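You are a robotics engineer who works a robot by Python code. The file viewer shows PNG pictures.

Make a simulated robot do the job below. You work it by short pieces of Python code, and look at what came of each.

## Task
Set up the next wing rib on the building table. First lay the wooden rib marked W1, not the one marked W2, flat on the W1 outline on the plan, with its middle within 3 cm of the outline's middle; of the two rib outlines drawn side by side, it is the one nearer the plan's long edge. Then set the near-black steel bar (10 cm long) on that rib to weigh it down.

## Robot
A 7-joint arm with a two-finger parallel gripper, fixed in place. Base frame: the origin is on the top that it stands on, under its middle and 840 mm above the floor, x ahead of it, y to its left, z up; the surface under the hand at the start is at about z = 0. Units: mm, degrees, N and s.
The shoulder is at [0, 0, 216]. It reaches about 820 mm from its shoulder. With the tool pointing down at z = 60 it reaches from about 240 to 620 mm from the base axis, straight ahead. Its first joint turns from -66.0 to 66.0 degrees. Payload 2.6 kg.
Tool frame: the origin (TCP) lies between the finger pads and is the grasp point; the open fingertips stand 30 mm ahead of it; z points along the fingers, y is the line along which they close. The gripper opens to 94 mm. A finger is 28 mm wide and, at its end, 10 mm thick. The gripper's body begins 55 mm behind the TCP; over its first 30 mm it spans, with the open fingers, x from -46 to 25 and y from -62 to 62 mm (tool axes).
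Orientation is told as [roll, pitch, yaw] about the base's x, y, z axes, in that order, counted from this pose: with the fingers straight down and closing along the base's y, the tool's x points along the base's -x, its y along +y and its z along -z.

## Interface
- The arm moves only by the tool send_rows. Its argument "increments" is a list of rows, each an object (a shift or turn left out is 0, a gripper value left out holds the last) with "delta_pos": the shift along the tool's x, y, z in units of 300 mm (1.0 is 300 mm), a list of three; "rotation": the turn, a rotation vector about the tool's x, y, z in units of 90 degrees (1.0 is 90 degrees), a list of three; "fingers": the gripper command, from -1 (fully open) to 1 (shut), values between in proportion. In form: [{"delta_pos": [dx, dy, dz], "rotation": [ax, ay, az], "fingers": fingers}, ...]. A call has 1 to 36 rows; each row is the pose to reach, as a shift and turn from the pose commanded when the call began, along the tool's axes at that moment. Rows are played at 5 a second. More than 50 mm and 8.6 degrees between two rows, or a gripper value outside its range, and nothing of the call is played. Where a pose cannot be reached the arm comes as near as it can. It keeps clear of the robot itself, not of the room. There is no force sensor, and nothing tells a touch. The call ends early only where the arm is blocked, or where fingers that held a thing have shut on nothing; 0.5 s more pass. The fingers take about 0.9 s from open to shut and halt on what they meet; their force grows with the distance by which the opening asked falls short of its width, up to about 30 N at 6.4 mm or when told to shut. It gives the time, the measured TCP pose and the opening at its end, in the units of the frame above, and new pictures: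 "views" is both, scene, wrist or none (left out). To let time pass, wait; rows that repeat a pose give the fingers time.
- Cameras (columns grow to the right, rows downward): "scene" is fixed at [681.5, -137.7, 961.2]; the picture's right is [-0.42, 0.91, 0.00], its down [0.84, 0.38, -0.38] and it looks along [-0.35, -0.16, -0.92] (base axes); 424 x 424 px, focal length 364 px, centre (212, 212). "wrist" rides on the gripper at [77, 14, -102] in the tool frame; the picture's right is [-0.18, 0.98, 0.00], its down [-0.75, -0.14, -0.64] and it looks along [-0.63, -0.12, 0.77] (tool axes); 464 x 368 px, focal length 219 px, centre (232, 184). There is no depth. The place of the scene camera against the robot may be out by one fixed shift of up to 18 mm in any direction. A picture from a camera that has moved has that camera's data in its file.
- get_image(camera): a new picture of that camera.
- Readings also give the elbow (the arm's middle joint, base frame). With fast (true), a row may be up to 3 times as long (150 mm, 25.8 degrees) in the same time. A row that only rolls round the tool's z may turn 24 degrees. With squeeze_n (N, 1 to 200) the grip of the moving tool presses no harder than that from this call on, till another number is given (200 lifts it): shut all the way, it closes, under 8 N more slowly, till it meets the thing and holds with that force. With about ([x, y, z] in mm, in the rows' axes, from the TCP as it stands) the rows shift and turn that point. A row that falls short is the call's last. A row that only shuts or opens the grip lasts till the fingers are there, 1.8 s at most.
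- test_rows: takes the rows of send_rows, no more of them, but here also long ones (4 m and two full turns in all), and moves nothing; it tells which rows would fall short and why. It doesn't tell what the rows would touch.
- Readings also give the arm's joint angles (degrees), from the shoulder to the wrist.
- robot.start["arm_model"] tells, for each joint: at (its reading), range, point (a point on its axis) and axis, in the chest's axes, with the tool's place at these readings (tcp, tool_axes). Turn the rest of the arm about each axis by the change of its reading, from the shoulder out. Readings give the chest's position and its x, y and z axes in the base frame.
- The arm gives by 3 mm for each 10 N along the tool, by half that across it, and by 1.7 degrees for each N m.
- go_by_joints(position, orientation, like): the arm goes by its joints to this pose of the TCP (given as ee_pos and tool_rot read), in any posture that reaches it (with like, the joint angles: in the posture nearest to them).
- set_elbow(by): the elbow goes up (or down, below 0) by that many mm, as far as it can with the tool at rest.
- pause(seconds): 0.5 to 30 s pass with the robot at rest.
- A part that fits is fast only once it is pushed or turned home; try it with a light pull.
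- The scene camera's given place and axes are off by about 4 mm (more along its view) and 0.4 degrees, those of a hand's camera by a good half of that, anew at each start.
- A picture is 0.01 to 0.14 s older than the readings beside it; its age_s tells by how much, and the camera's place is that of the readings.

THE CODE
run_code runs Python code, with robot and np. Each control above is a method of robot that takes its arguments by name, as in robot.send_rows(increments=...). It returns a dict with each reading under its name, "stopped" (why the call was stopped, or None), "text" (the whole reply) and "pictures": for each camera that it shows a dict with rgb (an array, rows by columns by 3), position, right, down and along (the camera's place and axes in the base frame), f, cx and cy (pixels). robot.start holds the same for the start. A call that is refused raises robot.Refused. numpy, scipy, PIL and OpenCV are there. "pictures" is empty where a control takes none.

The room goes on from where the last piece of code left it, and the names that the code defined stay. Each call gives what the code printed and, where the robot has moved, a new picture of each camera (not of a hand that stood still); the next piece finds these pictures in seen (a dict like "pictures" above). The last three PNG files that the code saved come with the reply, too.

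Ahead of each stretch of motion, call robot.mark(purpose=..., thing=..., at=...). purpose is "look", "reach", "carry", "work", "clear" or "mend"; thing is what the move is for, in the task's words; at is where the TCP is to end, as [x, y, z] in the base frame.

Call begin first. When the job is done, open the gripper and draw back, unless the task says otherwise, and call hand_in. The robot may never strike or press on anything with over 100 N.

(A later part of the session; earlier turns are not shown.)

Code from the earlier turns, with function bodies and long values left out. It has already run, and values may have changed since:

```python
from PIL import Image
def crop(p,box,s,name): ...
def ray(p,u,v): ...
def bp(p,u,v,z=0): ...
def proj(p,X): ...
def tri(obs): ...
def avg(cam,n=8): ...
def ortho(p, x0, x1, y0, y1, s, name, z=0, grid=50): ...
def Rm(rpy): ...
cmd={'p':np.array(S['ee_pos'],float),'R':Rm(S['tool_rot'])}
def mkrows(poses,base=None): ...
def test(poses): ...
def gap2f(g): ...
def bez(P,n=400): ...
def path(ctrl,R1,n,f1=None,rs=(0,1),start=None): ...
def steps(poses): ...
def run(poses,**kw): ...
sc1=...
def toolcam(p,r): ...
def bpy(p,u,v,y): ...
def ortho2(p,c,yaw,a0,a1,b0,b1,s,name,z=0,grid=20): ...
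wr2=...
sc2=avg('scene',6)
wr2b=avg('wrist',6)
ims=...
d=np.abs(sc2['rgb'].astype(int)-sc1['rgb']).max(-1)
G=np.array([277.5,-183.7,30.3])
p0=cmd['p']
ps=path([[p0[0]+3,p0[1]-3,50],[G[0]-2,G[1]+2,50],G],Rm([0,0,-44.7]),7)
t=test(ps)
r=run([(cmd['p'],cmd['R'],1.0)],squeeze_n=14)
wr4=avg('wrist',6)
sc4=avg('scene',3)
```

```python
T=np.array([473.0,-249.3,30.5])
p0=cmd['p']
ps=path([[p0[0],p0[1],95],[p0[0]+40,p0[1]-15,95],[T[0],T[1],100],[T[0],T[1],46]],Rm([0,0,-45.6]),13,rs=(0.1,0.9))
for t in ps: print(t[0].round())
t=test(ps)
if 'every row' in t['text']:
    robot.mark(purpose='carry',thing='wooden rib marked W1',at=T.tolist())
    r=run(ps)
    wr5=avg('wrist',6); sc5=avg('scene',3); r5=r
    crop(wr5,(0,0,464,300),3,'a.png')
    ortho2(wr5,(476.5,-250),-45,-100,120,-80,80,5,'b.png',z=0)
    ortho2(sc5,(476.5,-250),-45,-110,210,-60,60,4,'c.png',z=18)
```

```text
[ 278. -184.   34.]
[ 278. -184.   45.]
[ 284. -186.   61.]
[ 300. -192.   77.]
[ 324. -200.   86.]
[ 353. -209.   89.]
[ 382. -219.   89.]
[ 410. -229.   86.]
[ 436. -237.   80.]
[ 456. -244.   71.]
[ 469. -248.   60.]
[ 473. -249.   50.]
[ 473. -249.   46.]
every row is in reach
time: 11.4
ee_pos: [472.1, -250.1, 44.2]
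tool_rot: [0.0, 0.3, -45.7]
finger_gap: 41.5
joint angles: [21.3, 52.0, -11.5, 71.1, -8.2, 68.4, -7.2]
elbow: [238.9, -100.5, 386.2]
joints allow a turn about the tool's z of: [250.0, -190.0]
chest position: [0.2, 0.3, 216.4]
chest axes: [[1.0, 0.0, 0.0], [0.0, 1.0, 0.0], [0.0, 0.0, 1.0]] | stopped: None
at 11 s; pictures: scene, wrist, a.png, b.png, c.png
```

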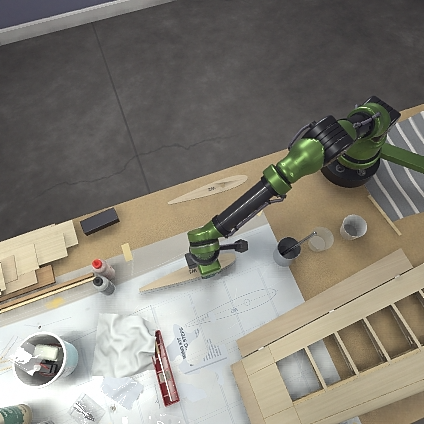

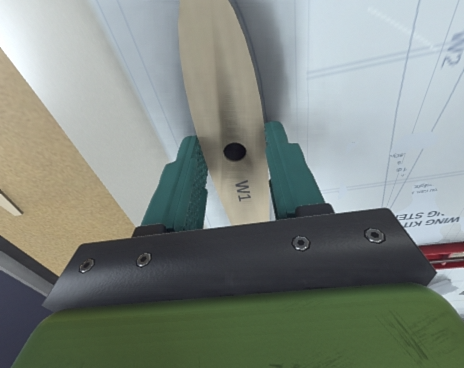

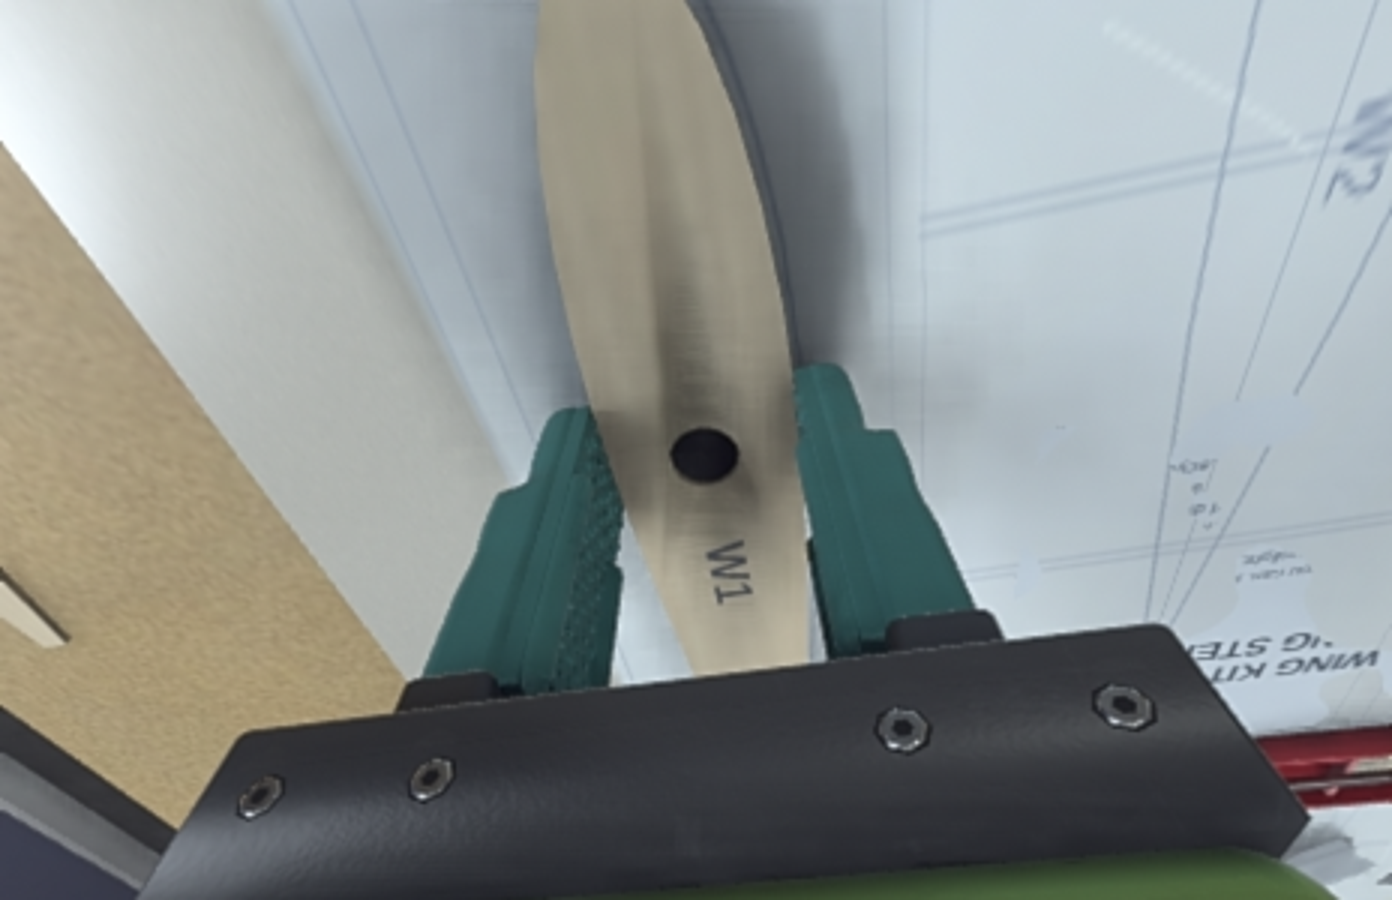

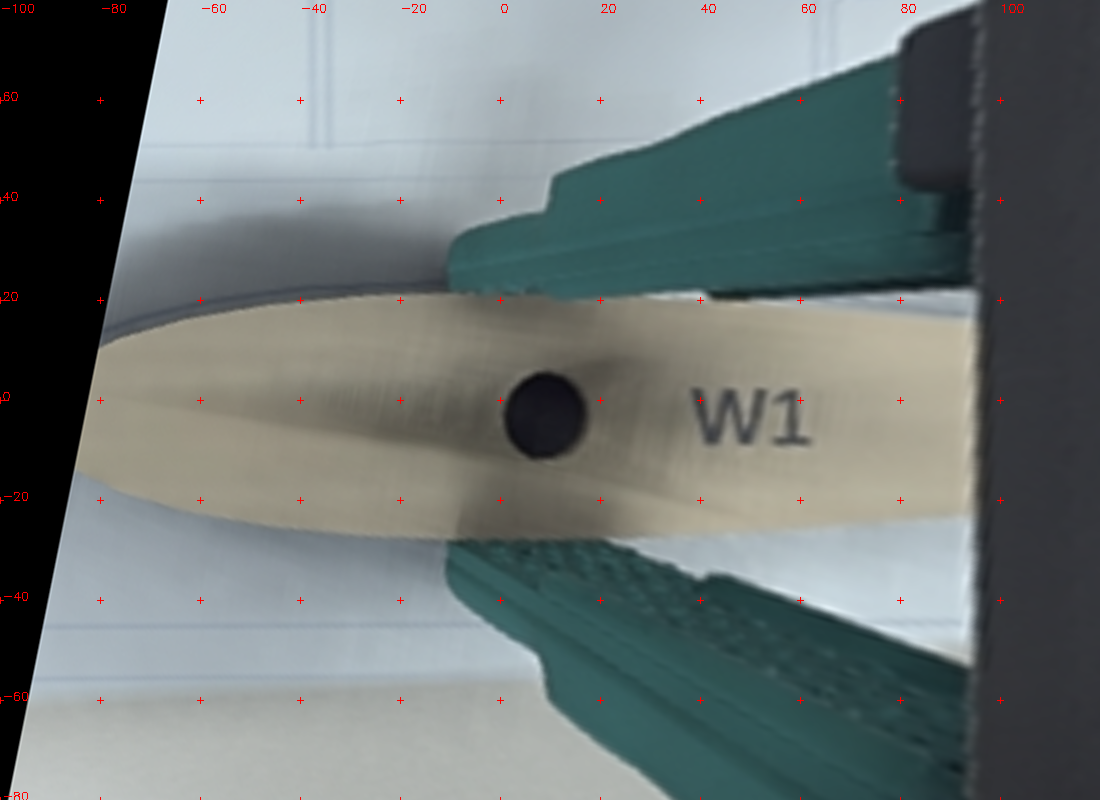

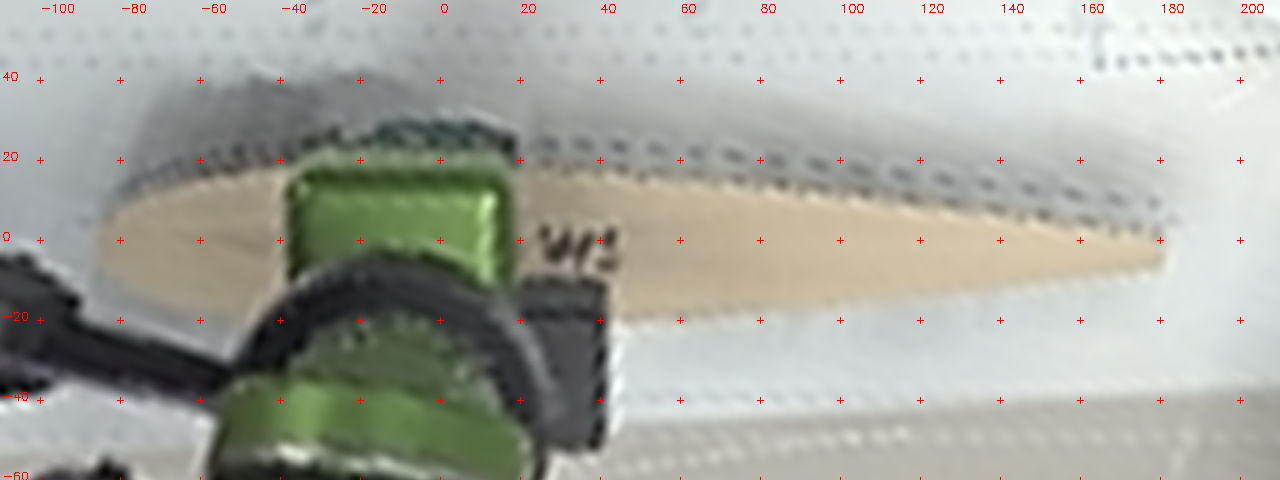

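```python
T=np.array([475.0,-248.0,31.6])
ps=path([T],Rm([0,0,-45.5]),4)
robot.mark(purpose='carry',thing='wooden rib marked W1',at=T.tolist())
r=run(ps)
if r['ee_pos'][2]<31.8 and r['stopped'] is None:
    robot.mark(purpose='clear',thing='wooden rib marked W1',at=T.tolist())
    r=run([(cmd['p'],cmd['R'],gap2f(66))])
wr6=avg('wrist',6); sc6=avg('scene',3); r6=r
ortho2(wr6,(476.5,-250),-45,-100,120,-80,80,5,'a.png',z=2)
ortho2(sc6,(476.5,-250),-45,-110,210,-60,60,4,'b.png',z=2)
crop(sc6,(70,198,130,246),20,'c.png')
```

```text
time: 12.7
ee_pos: [474.0, -248.0, 30.1]
tool_rot: [-0.1, 0.2, -45.5]
finger_gap: 41.5
joint angles: [21.1, 53.4, -11.2, 71.2, -7.4, 66.4, -6.4]
elbow: [248.6, -100.2, 378.7]
joints allow a turn about the tool's z of: [250.0, -190.0]
chest position: [0.2, 0.3, 216.4]
chest axes: [[1.0, 0.0, 0.0], [0.0, 1.0, 0.0], [0.0, 0.0, 1.0]] | stopped: None
time: 13.4
ee_pos: [473.8, -248.1, 30.1]
tool_rot: [-0.1, 0.2, -45.5]
finger_gap: 66.5
joint angles: [21.2, 53.4, -11.2, 71.2, -7.4, 66.4, -6.4]
elbow: [248.6, -100.2, 378.7]
joints allow a turn about the tool's z of: [250.0, -190.0]
chest position: [0.2, 0.3, 216.4]
chest axes: [[1.0, 0.0, 0.0], [0.0, 1.0, 0.0], [0.0, 0.0, 1.0]] | stopped: None
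at 13 s; pictures: scene, wrist, a.png, b.png, c.png
```

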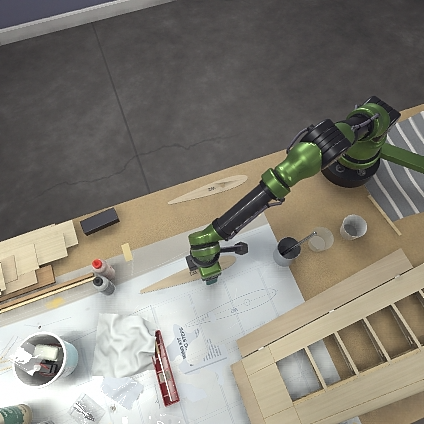

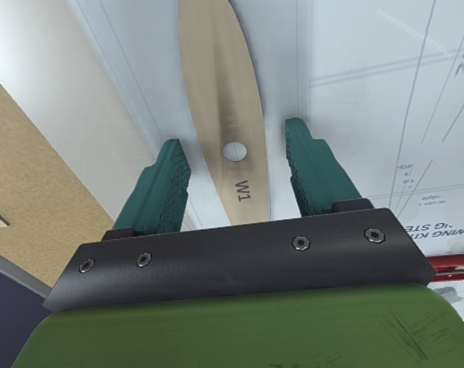

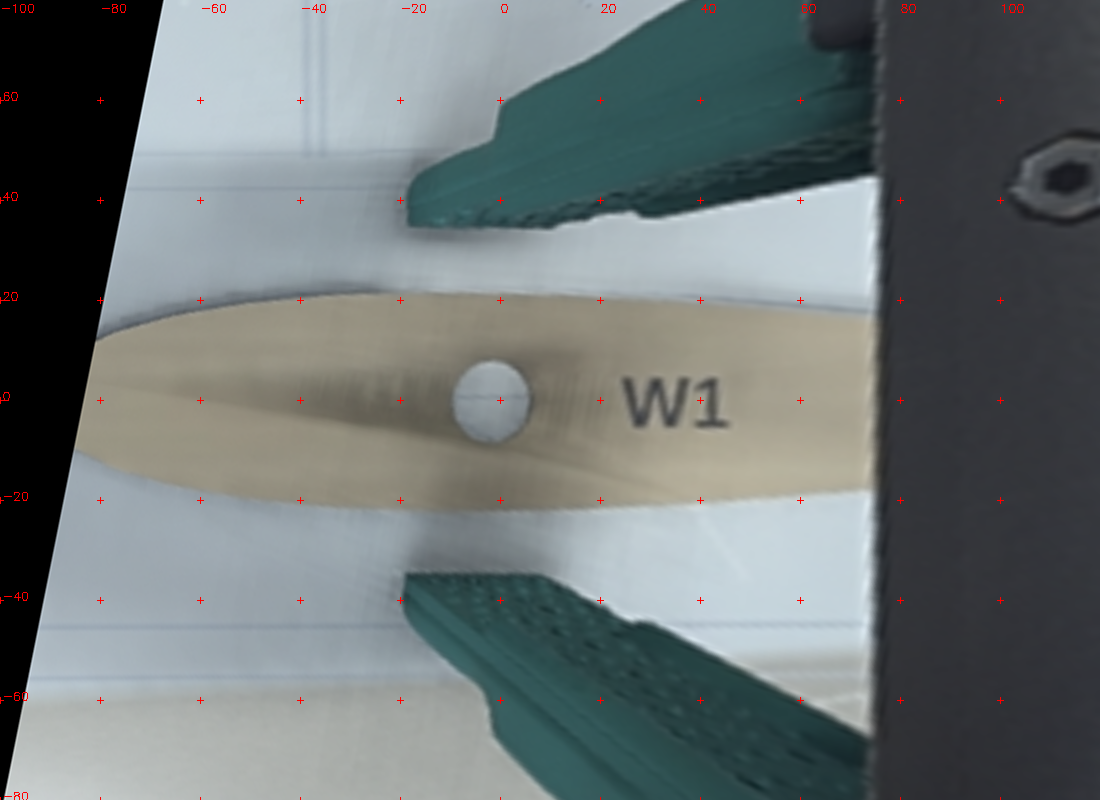

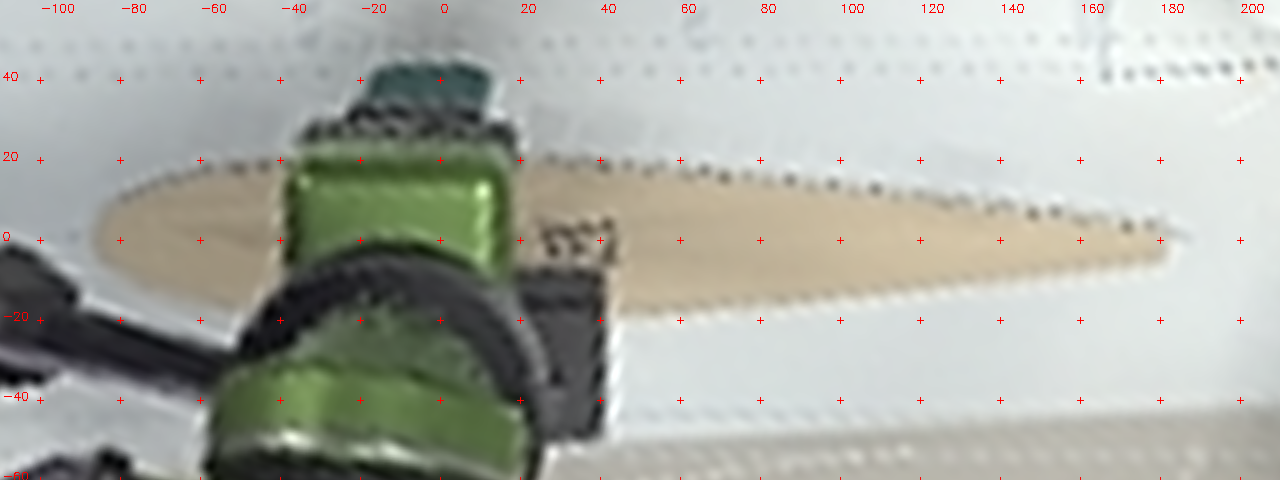

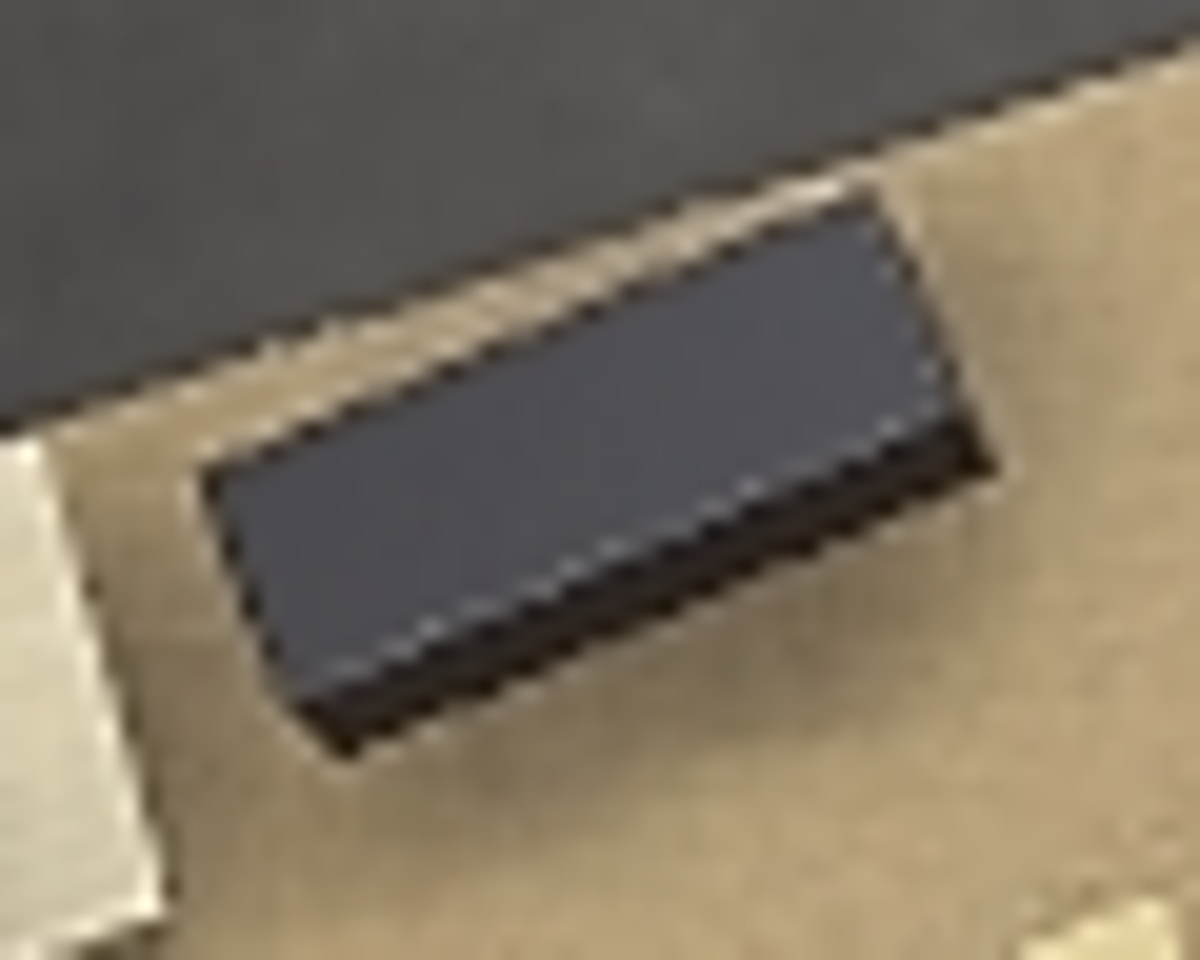

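```python
from scipy.optimize import least_squares
px=np.array([(195,470),(870,185),(965,400),(285,700),(345,765),(1003,470)])/20+[70,198]
sg=np.array([(1,-1,1),(-1,-1,1),(-1,1,1),(1,1,1),(1,1,0),(-1,1,0)])
def corners(q,sg):
    x,y,a,L,W,H=q;ex=np.array([np.cos(np.radians(a)),np.sin(np.radians(a)),0]);ey=np.array([-ex[1],ex[0],0])
    return np.array([np.array([x,y,0])+s[0]*L/2*ex+s[1]*W/2*ey+[0,0,s[2]*H] for s in sg])
f=least_squares(lambda q:(proj(sc6,corners(q,sg))-px).ravel(),[480,-575,-48,100,40,20]);print(f.x,f.fun.round(2)); bar=f.x
print('wood corner',bp(sc6,55+23.3,195+48.5,5),bp(sc6,55+16.8,195+25,5))
ex=np.array([np.cos(np.radians(bar[2])),np.sin(np.radians(bar[2])),0])
def clear(ps):
    pts=np.array([[x,y,z] for x in(-50,0,25) for y in(-66,-33,0,33,66) for z in(-55,-85,-110)]+[[x,y,z] for x in(-14,14) for y in(-50,50) for z in(30,0,-30)]+[[100,14,-110],[90,14,-90]])
    best=1e9;zmin=1e9
    for p,R,*_ in ps:
        W=pts@R.T+p; zmin=min(zmin,W[:,2].min())
        for b in([597,-474],[631,-452]):
            d=np.hypot(np.maximum(np.linalg.norm(W[:,:2]-b,axis=1)-22,0),np.maximum(W[:,2]-140,0)); best=min(best,d.min())
    return round(best,1),round(zmin,1)
for th in (35,38,40,43):
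    R=Rm([0,-th,bar[2]]); zt=30*np.cos(np.radians(th))+14*np.sin(np.radians(th))+2.5
    g=np.array([bar[0],bar[1],zt])-ex*12
    print(th,g,np.hypot(*g[:2]),clear([(g,R)])); test([(g+[0,0,120]-ex*100,R),(g+[0,0,55]-ex*30,R),(g,R),(g+[0,0,40],R)])
```

```text
[ 479.69864831 -572.61782144  -39.09307699   98.14989711   36.9649361
   26.19885448] [ 0.09  0.13 -0.06 -0.15 -0.12  0.11 -0.07  0.01 -0.02 -0.13  0.18  0.02]
wood corner [ 558.70191473 -597.74362456    5.        ] [ 507.37934857 -652.09691367    5.        ]
35 [ 470.38517705 -565.05083704   35.10463144] 735.2174258159447 (np.float64(68.2), np.float64(2.5))
every row is in reach
38 [ 470.38517705 -565.05083704   34.75958326] 735.2174258159447 (np.float64(69.6), np.float64(2.5))
every row is in reach
40 [ 470.38517705 -565.05083704   34.48035983] 735.2174258159447 (np.float64(70.6), np.float64(2.5))
every row is in reach
43 [ 470.38517705 -565.05083704   33.98858809] 735.2174258159447 (np.float64(72.3), np.float64(2.5))
every row is in reach
at 13 s; pictures: scene, wrist
```

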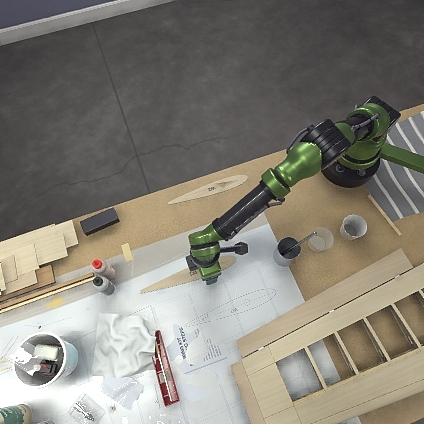

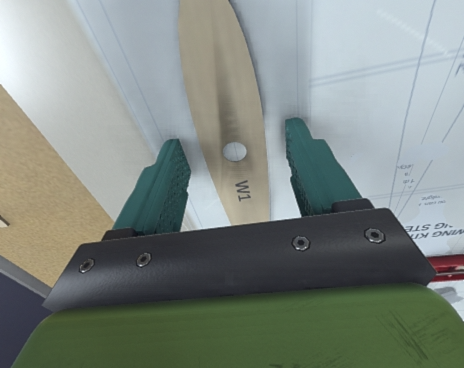

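```python
th=38; Rb=Rm([0,-th,bar[2]])
g=np.array([bar[0],bar[1],36.0])-ex*10
pre=g+[0,0,52]-ex*28
p0=cmd['p']
ps=path([[p0[0],p0[1],125],[p0[0]-15,p0[1]-40,140],[425,-480,130],pre],Rb,14,rs=(0.1,0.95))
for t in ps: print(t[0].round())
print(steps(ps),clear(ps),[clear([p])[1] for p in ps]); t=test(ps)
if 'every row' in t['text']:
    robot.mark(purpose='reach',thing='near-black steel bar',at=g.tolist())
    r=run(ps)
    wr7=avg('wrist',6); sc7=avg('scene',3); r7=r
    crop(wr7,(0,0,464,300),3,'a.png')
    ortho2(wr7,bar[:2],bar[2],-80,100,-70,70,5,'b.png',z=25)
    ortho2(sc7,(476.5,-250),-45,-110,210,-60,60,4,'c.png',z=2)
```

```text
[ 475. -248.   36.]
[ 475. -249.   50.]
[ 474. -252.   71.]
[ 470. -266.   96.]
[ 464. -295.  114.]
[ 457. -332.  123.]
[ 451. -372.  125.]
[ 446. -412.  123.]
[ 443. -451.  118.]
[ 442. -485.  111.]
[ 443. -513.  104.]
[ 446. -533.   96.]
[ 449. -545.   90.]
[ 450. -549.   88.]
(np.float64(40.77152751647956), np.float64(5.041624444062867)) (np.float64(79.4), np.float64(6.2)) [np.float64(6.2), np.float64(19.7), np.float64(41.0), np.float64(65.2), np.float64(82.5), np.float64(90.1), np.float64(91.6), np.float64(89.3), np.float64(84.6), np.float64(78.2), np.float64(70.9), np.float64(63.8), np.float64(58.0), np.float64(55.7)]
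every row is in reach
time: 16.5
ee_pos: [448.6, -548.0, 88.0]
tool_rot: [0.1, -38.0, -39.2]
finger_gap: 66.6
joint angles: [53.0, 63.4, -0.3, 47.3, 6.2, 38.7, -34.5]
elbow: [174.9, -228.8, 330.3]
joints allow a turn about the tool's z of: [230.0, -150.0]
chest position: [0.2, 0.3, 216.4]
chest axes: [[1.0, 0.0, 0.0], [0.0, 1.0, 0.0], [0.0, 0.0, 1.0]] | stopped: None
at 17 s; pictures: scene, wrist, a.png, b.png, c.png
```

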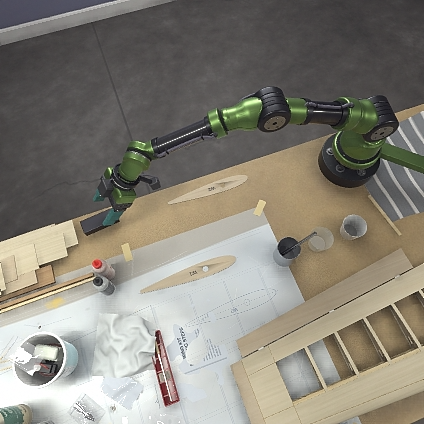

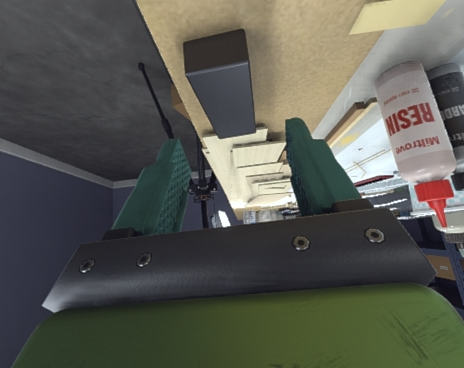

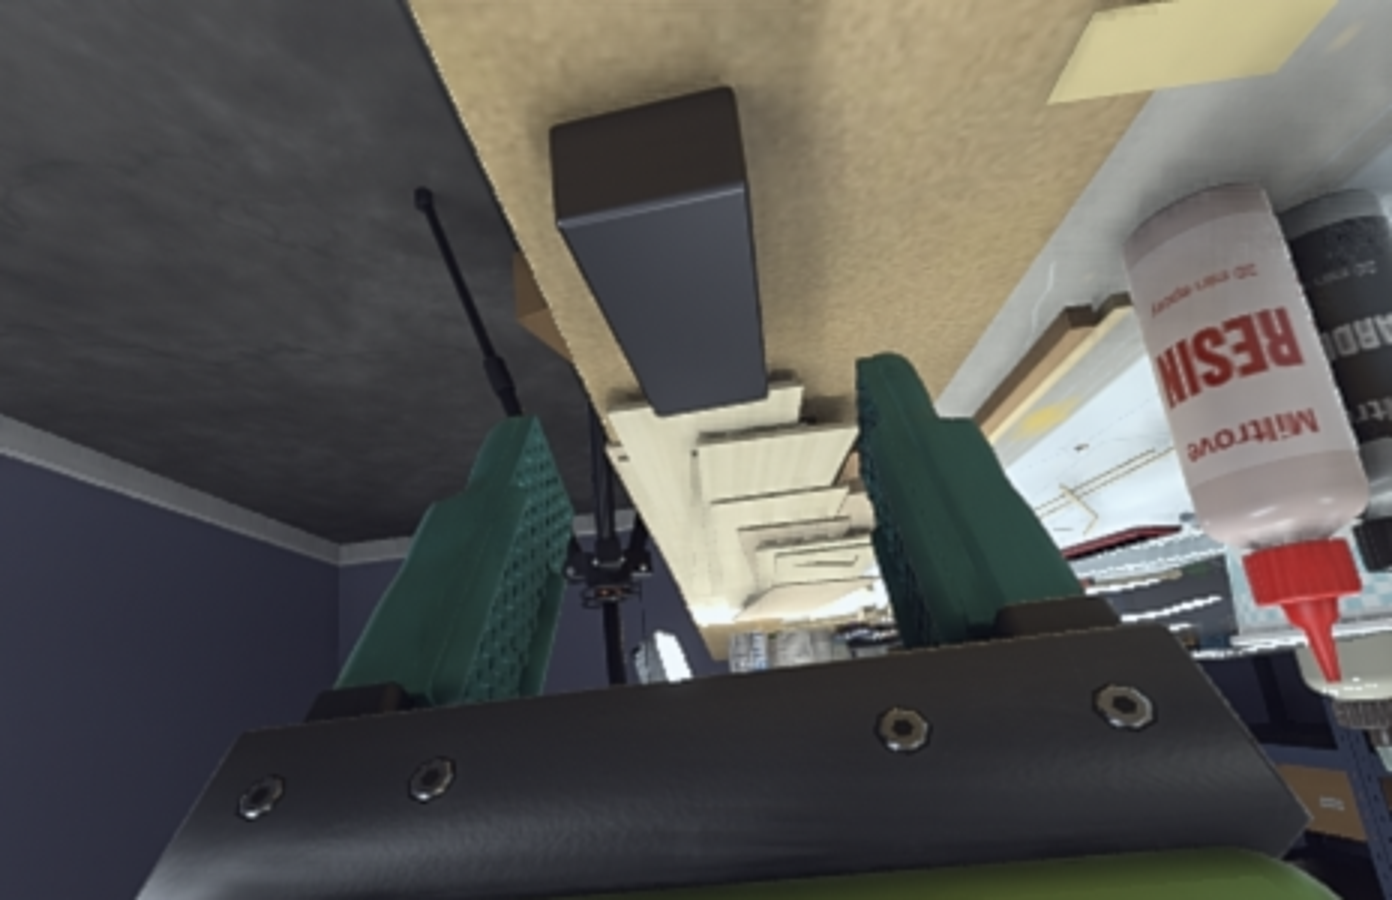

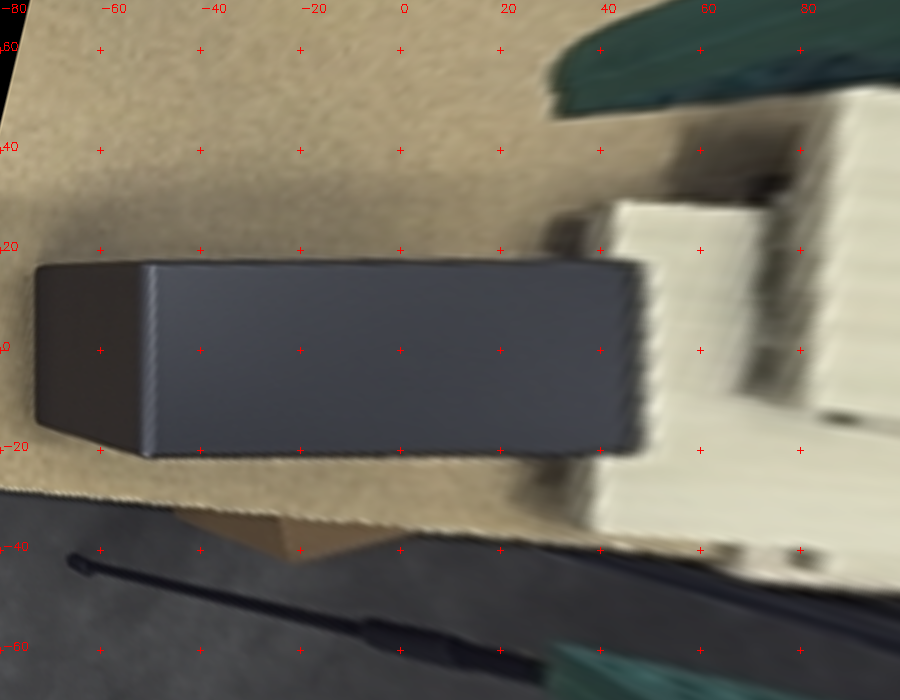

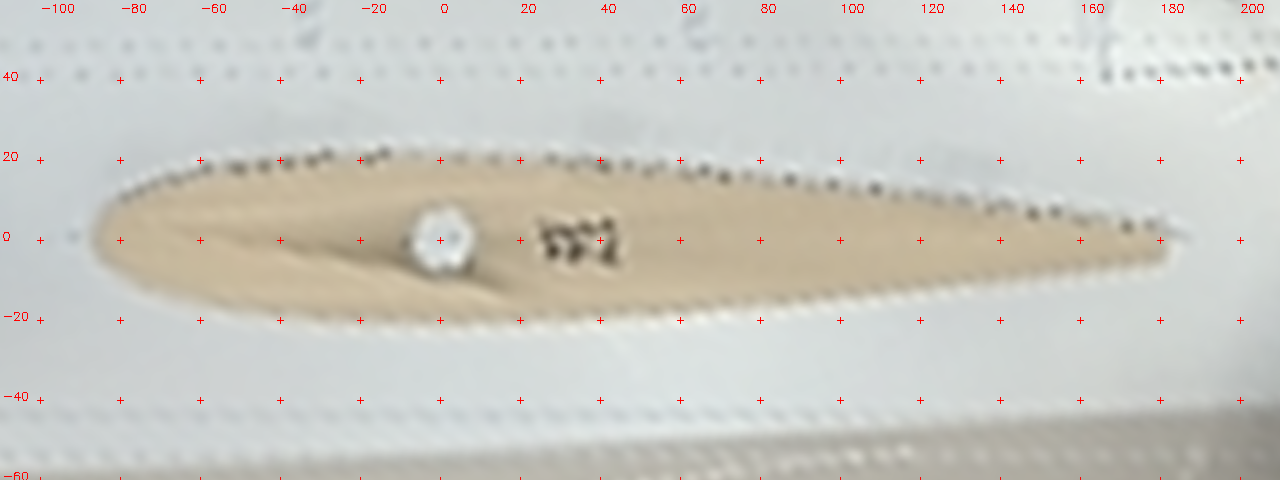

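```python
ey=np.array([-ex[1],ex[0],0])
g=np.array([bar[0],bar[1],35.0])-ex*9.5-ey*2.2
ps=path([g+[0,0,22]-ex*6,g],Rb,6)
t=test(ps)
if 'every row' in t['text']:
    robot.mark(purpose='reach',thing='near-black steel bar',at=g.tolist())
    r=run(ps)
    wr8=avg('wrist',6); sc8=avg('scene',3); r8=r
    crop(wr8,(0,0,464,300),3,'a.png')
    ortho2(wr8,bar[:2],bar[2],-80,100,-70,70,5,'b.png',z=25)
    crop(sc8,(55,150,175,260),9,'c.png')
```

```text
every row is in reach
time: 18.2
ee_pos: [469.5, -568.0, 32.6]
tool_rot: [0.1, -38.0, -39.2]
finger_gap: 66.6
joint angles: [52.1, 79.5, -2.2, 25.5, 4.3, 45.0, -33.6]
elbow: [192.0, -243.4, 245.3]
joints allow a turn about the tool's z of: [220.0, -150.0]
chest position: [0.2, 0.3, 216.4]
chest axes: [[1.0, 0.0, 0.0], [0.0, 1.0, 0.0], [0.0, 0.0, 1.0]] | stopped: None
at 18 s; pictures: scene, wrist, a.png, b.png, c.png
```

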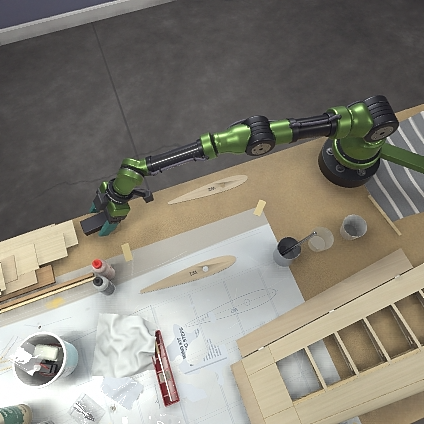

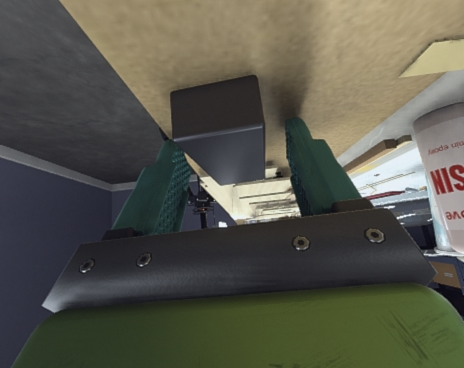

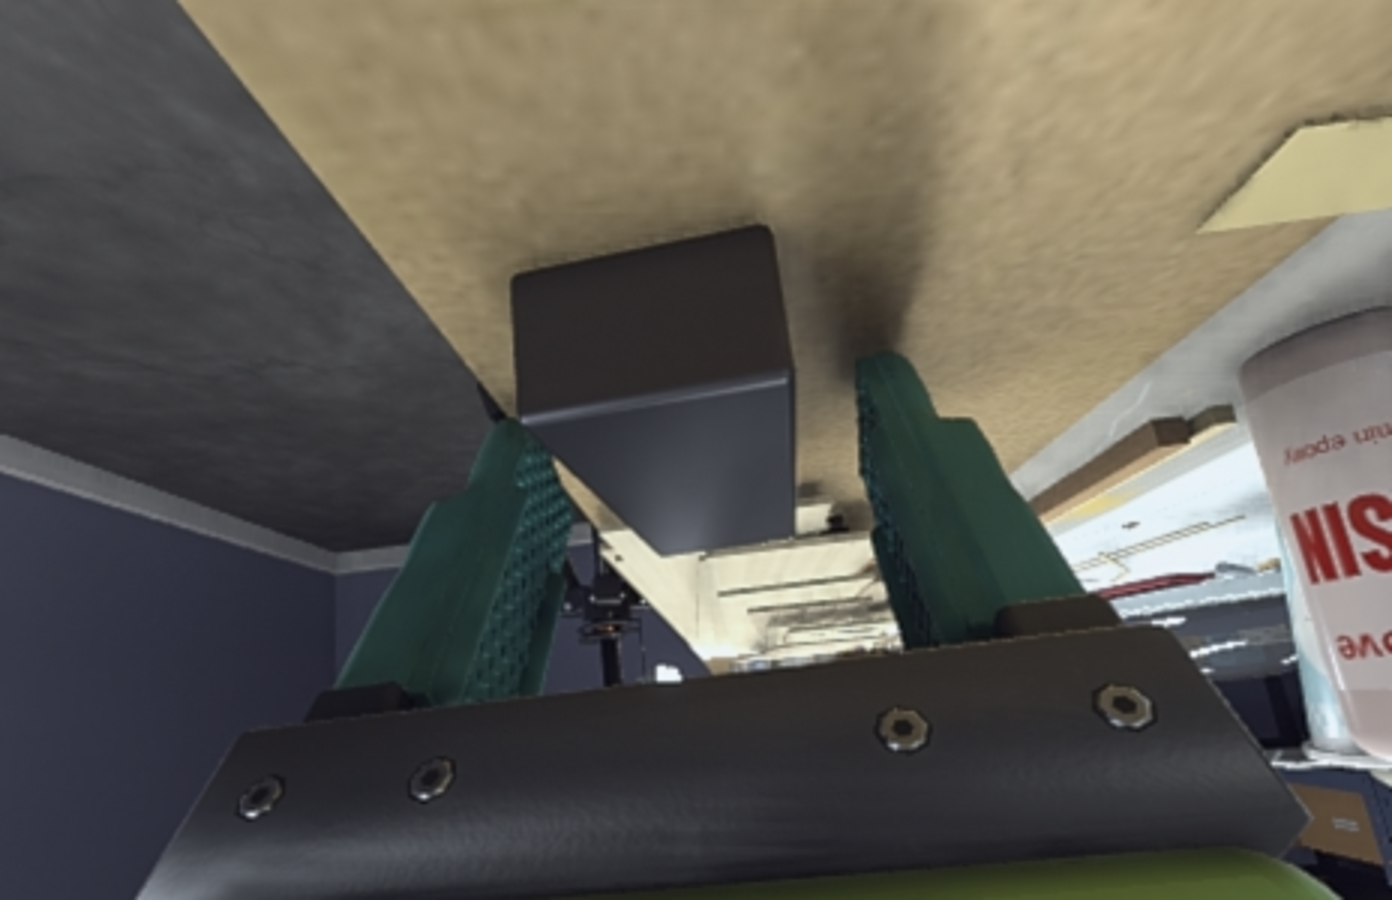

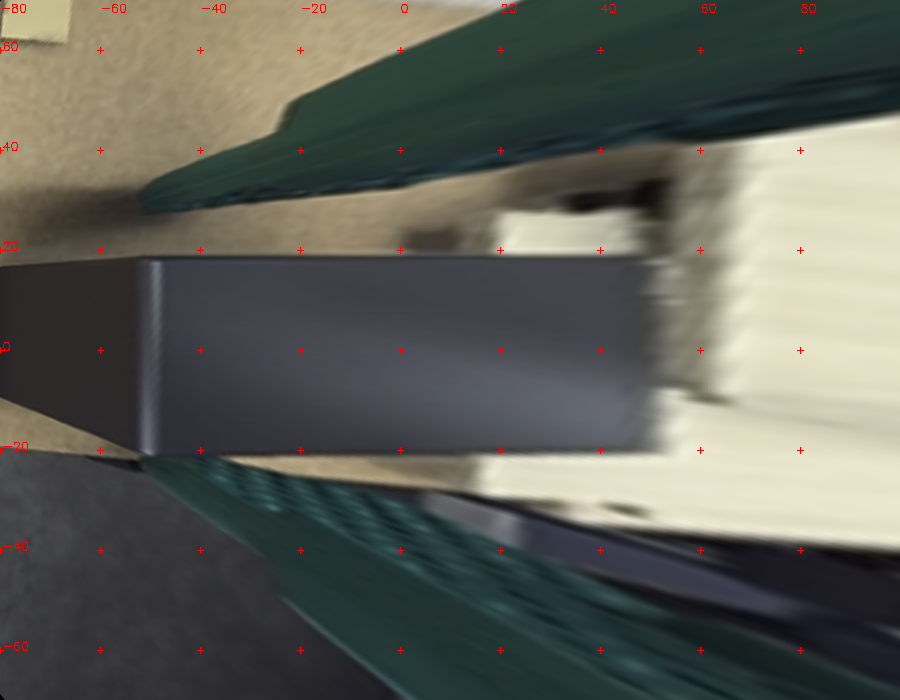

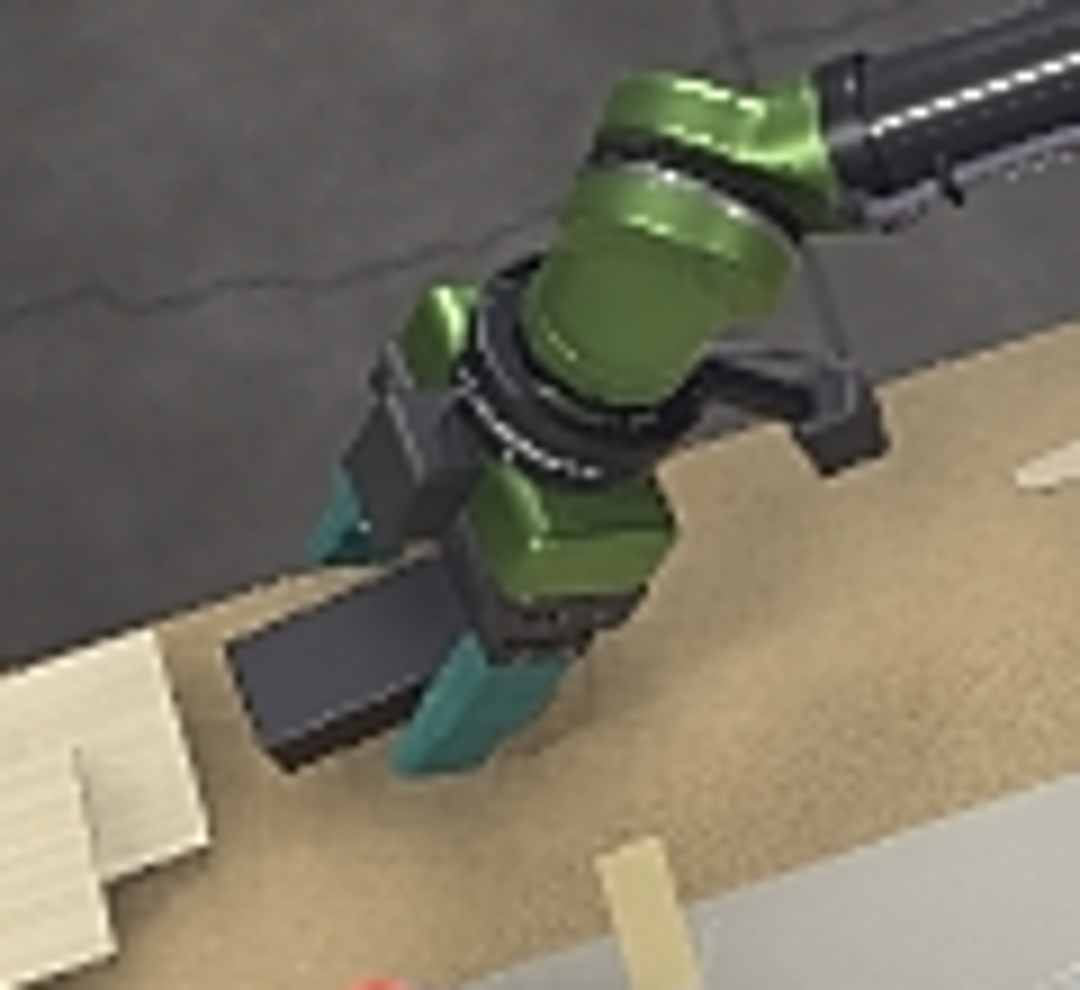

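```python
g2=g+[0,0,2.0]+ex*0.8
robot.mark(purpose='reach',thing='near-black steel bar',at=g2.tolist())
r=run([(g+(g2-g)*s,Rb,1.0) for s in (0.4,0.8,1,1)],squeeze_n=200)
wr9=avg('wrist',4); sc9=avg('scene',2); r9=r
ortho2(wr9,bar[:2],bar[2],-80,100,-70,70,5,'b.png',z=25)
```

```text
time: 19.5
ee_pos: [470.2, -567.6, 36.9]
tool_rot: [-0.1, -38.1, -39.3]
finger_gap: 39.8
joint angles: [52.1, 79.6, -2.3, 25.0, 4.1, 45.3, -33.4]
elbow: [192.0, -243.4, 245.3]
joints allow a turn about the tool's z of: [210.0, -140.0]
chest position: [0.2, 0.3, 216.4]
chest axes: [[1.0, 0.0, 0.0], [0.0, 1.0, 0.0], [0.0, 0.0, 1.0]] | stopped: None
at 20 s; pictures: scene, wrist, b.png
```

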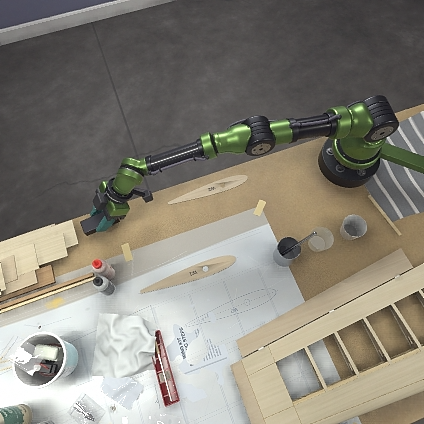

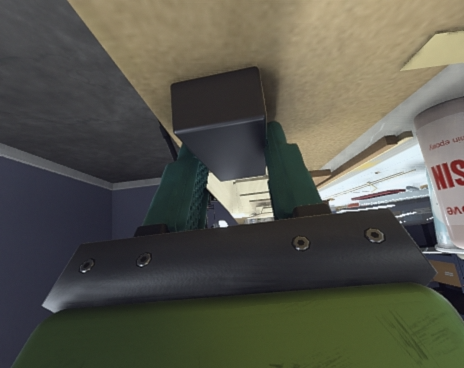

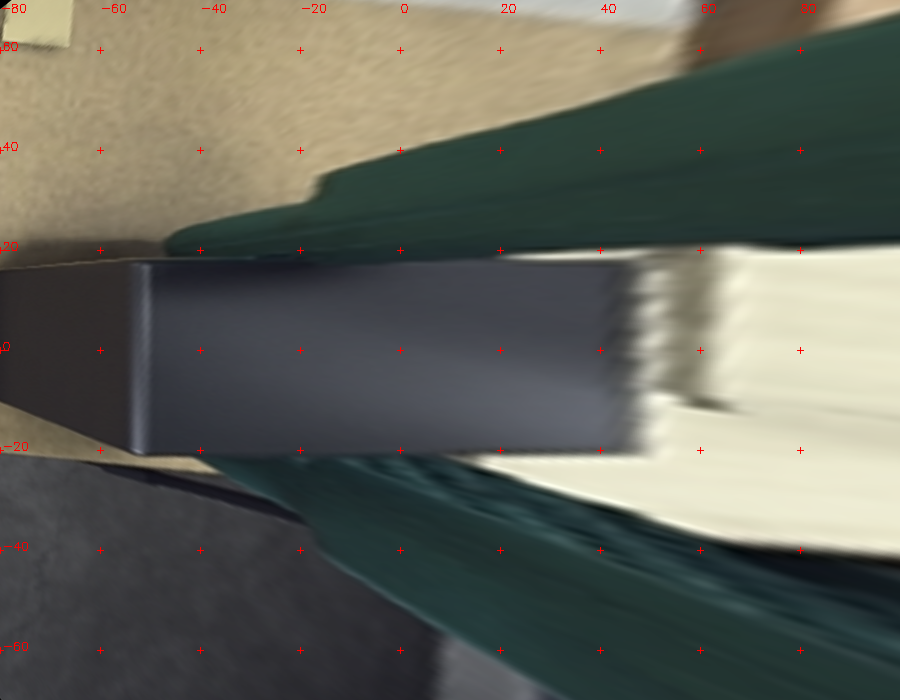

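```python
Rp=Rm([0,-38,-45]); Pp=np.array([493.5,-266.6,39.5])
p0=cmd['p']
ps=path([[p0[0]-2,p0[1]+3,100],[445,-520,100],[480,-290,105],[Pp[0],Pp[1],100],[Pp[0],Pp[1],62]],Rp,18,rs=(0.15,0.9))
for t in ps: print(t[0].round())
print(steps(ps),clear(ps)); t=test(ps+[(Pp,Rp)])
if 'every row' in t['text']:
    robot.mark(purpose='carry',thing='near-black steel bar',at=Pp.tolist())
    r=run(ps)
    wr10=avg('wrist',6); sc10=avg('scene',3); r10=r
    Image.fromarray(np.hstack([wr9['rgb'][0:240,130:330],wr10['rgb'][0:240,130:330]])).resize((1600,960),Image.BICUBIC).save('a.png')
    zt=r['ee_pos'][2]-36.9+25
    Image.fromarray(np.vstack([ortho2(wr10,(476.5,-250),-45,-100,140,-50,50,5,None,z=2),ortho2(wr10,(476.5,-250),-45,-100,140,-50,50,5,None,z=zt)])).save('b.png')
    crop(sc10,(125,215,275,315),8,'c.png')
```

```text
[ 471. -569.   40.]
[ 471. -568.   47.]
[ 470. -564.   60.]
[ 467. -553.   73.]
[ 465. -534.   83.]
[ 464. -510.   89.]
[ 465. -482.   94.]
[ 466. -453.   96.]
[ 468. -423.   98.]
[ 471. -392.   99.]
[ 475. -363.   98.]
[ 479. -336.   97.]
[ 483. -311.   94.]
[ 487. -290.   90.]
[ 491. -275.   83.]
[ 493. -268.   72.]
[ 493. -267.   65.]
[ 494. -267.   62.]
(np.float64(30.420393676998525), np.float64(0.6838176104717864)) (np.float64(56.0), np.float64(7.4))
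every row is in reach
time: 23.9
ee_pos: [490.8, -267.5, 59.9]
tool_rot: [0.0, -37.8, -45.0]
finger_gap: 39.8
joint angles: [4.4, 43.1, -26.2, 99.4, 15.6, 6.7, 8.1]
elbow: [227.3, -28.0, 427.3]
joints allow a turn about the tool's z of: [220.0, -260.0]
chest position: [0.2, 0.3, 216.4]
chest axes: [[1.0, 0.0, -0.0001], [0.0, 1.0, 0.0001], [0.0001, -0.0001, 1.0]] | stopped: None
at 24 s; pictures: scene, wrist, a.png, b.png, c.png
```

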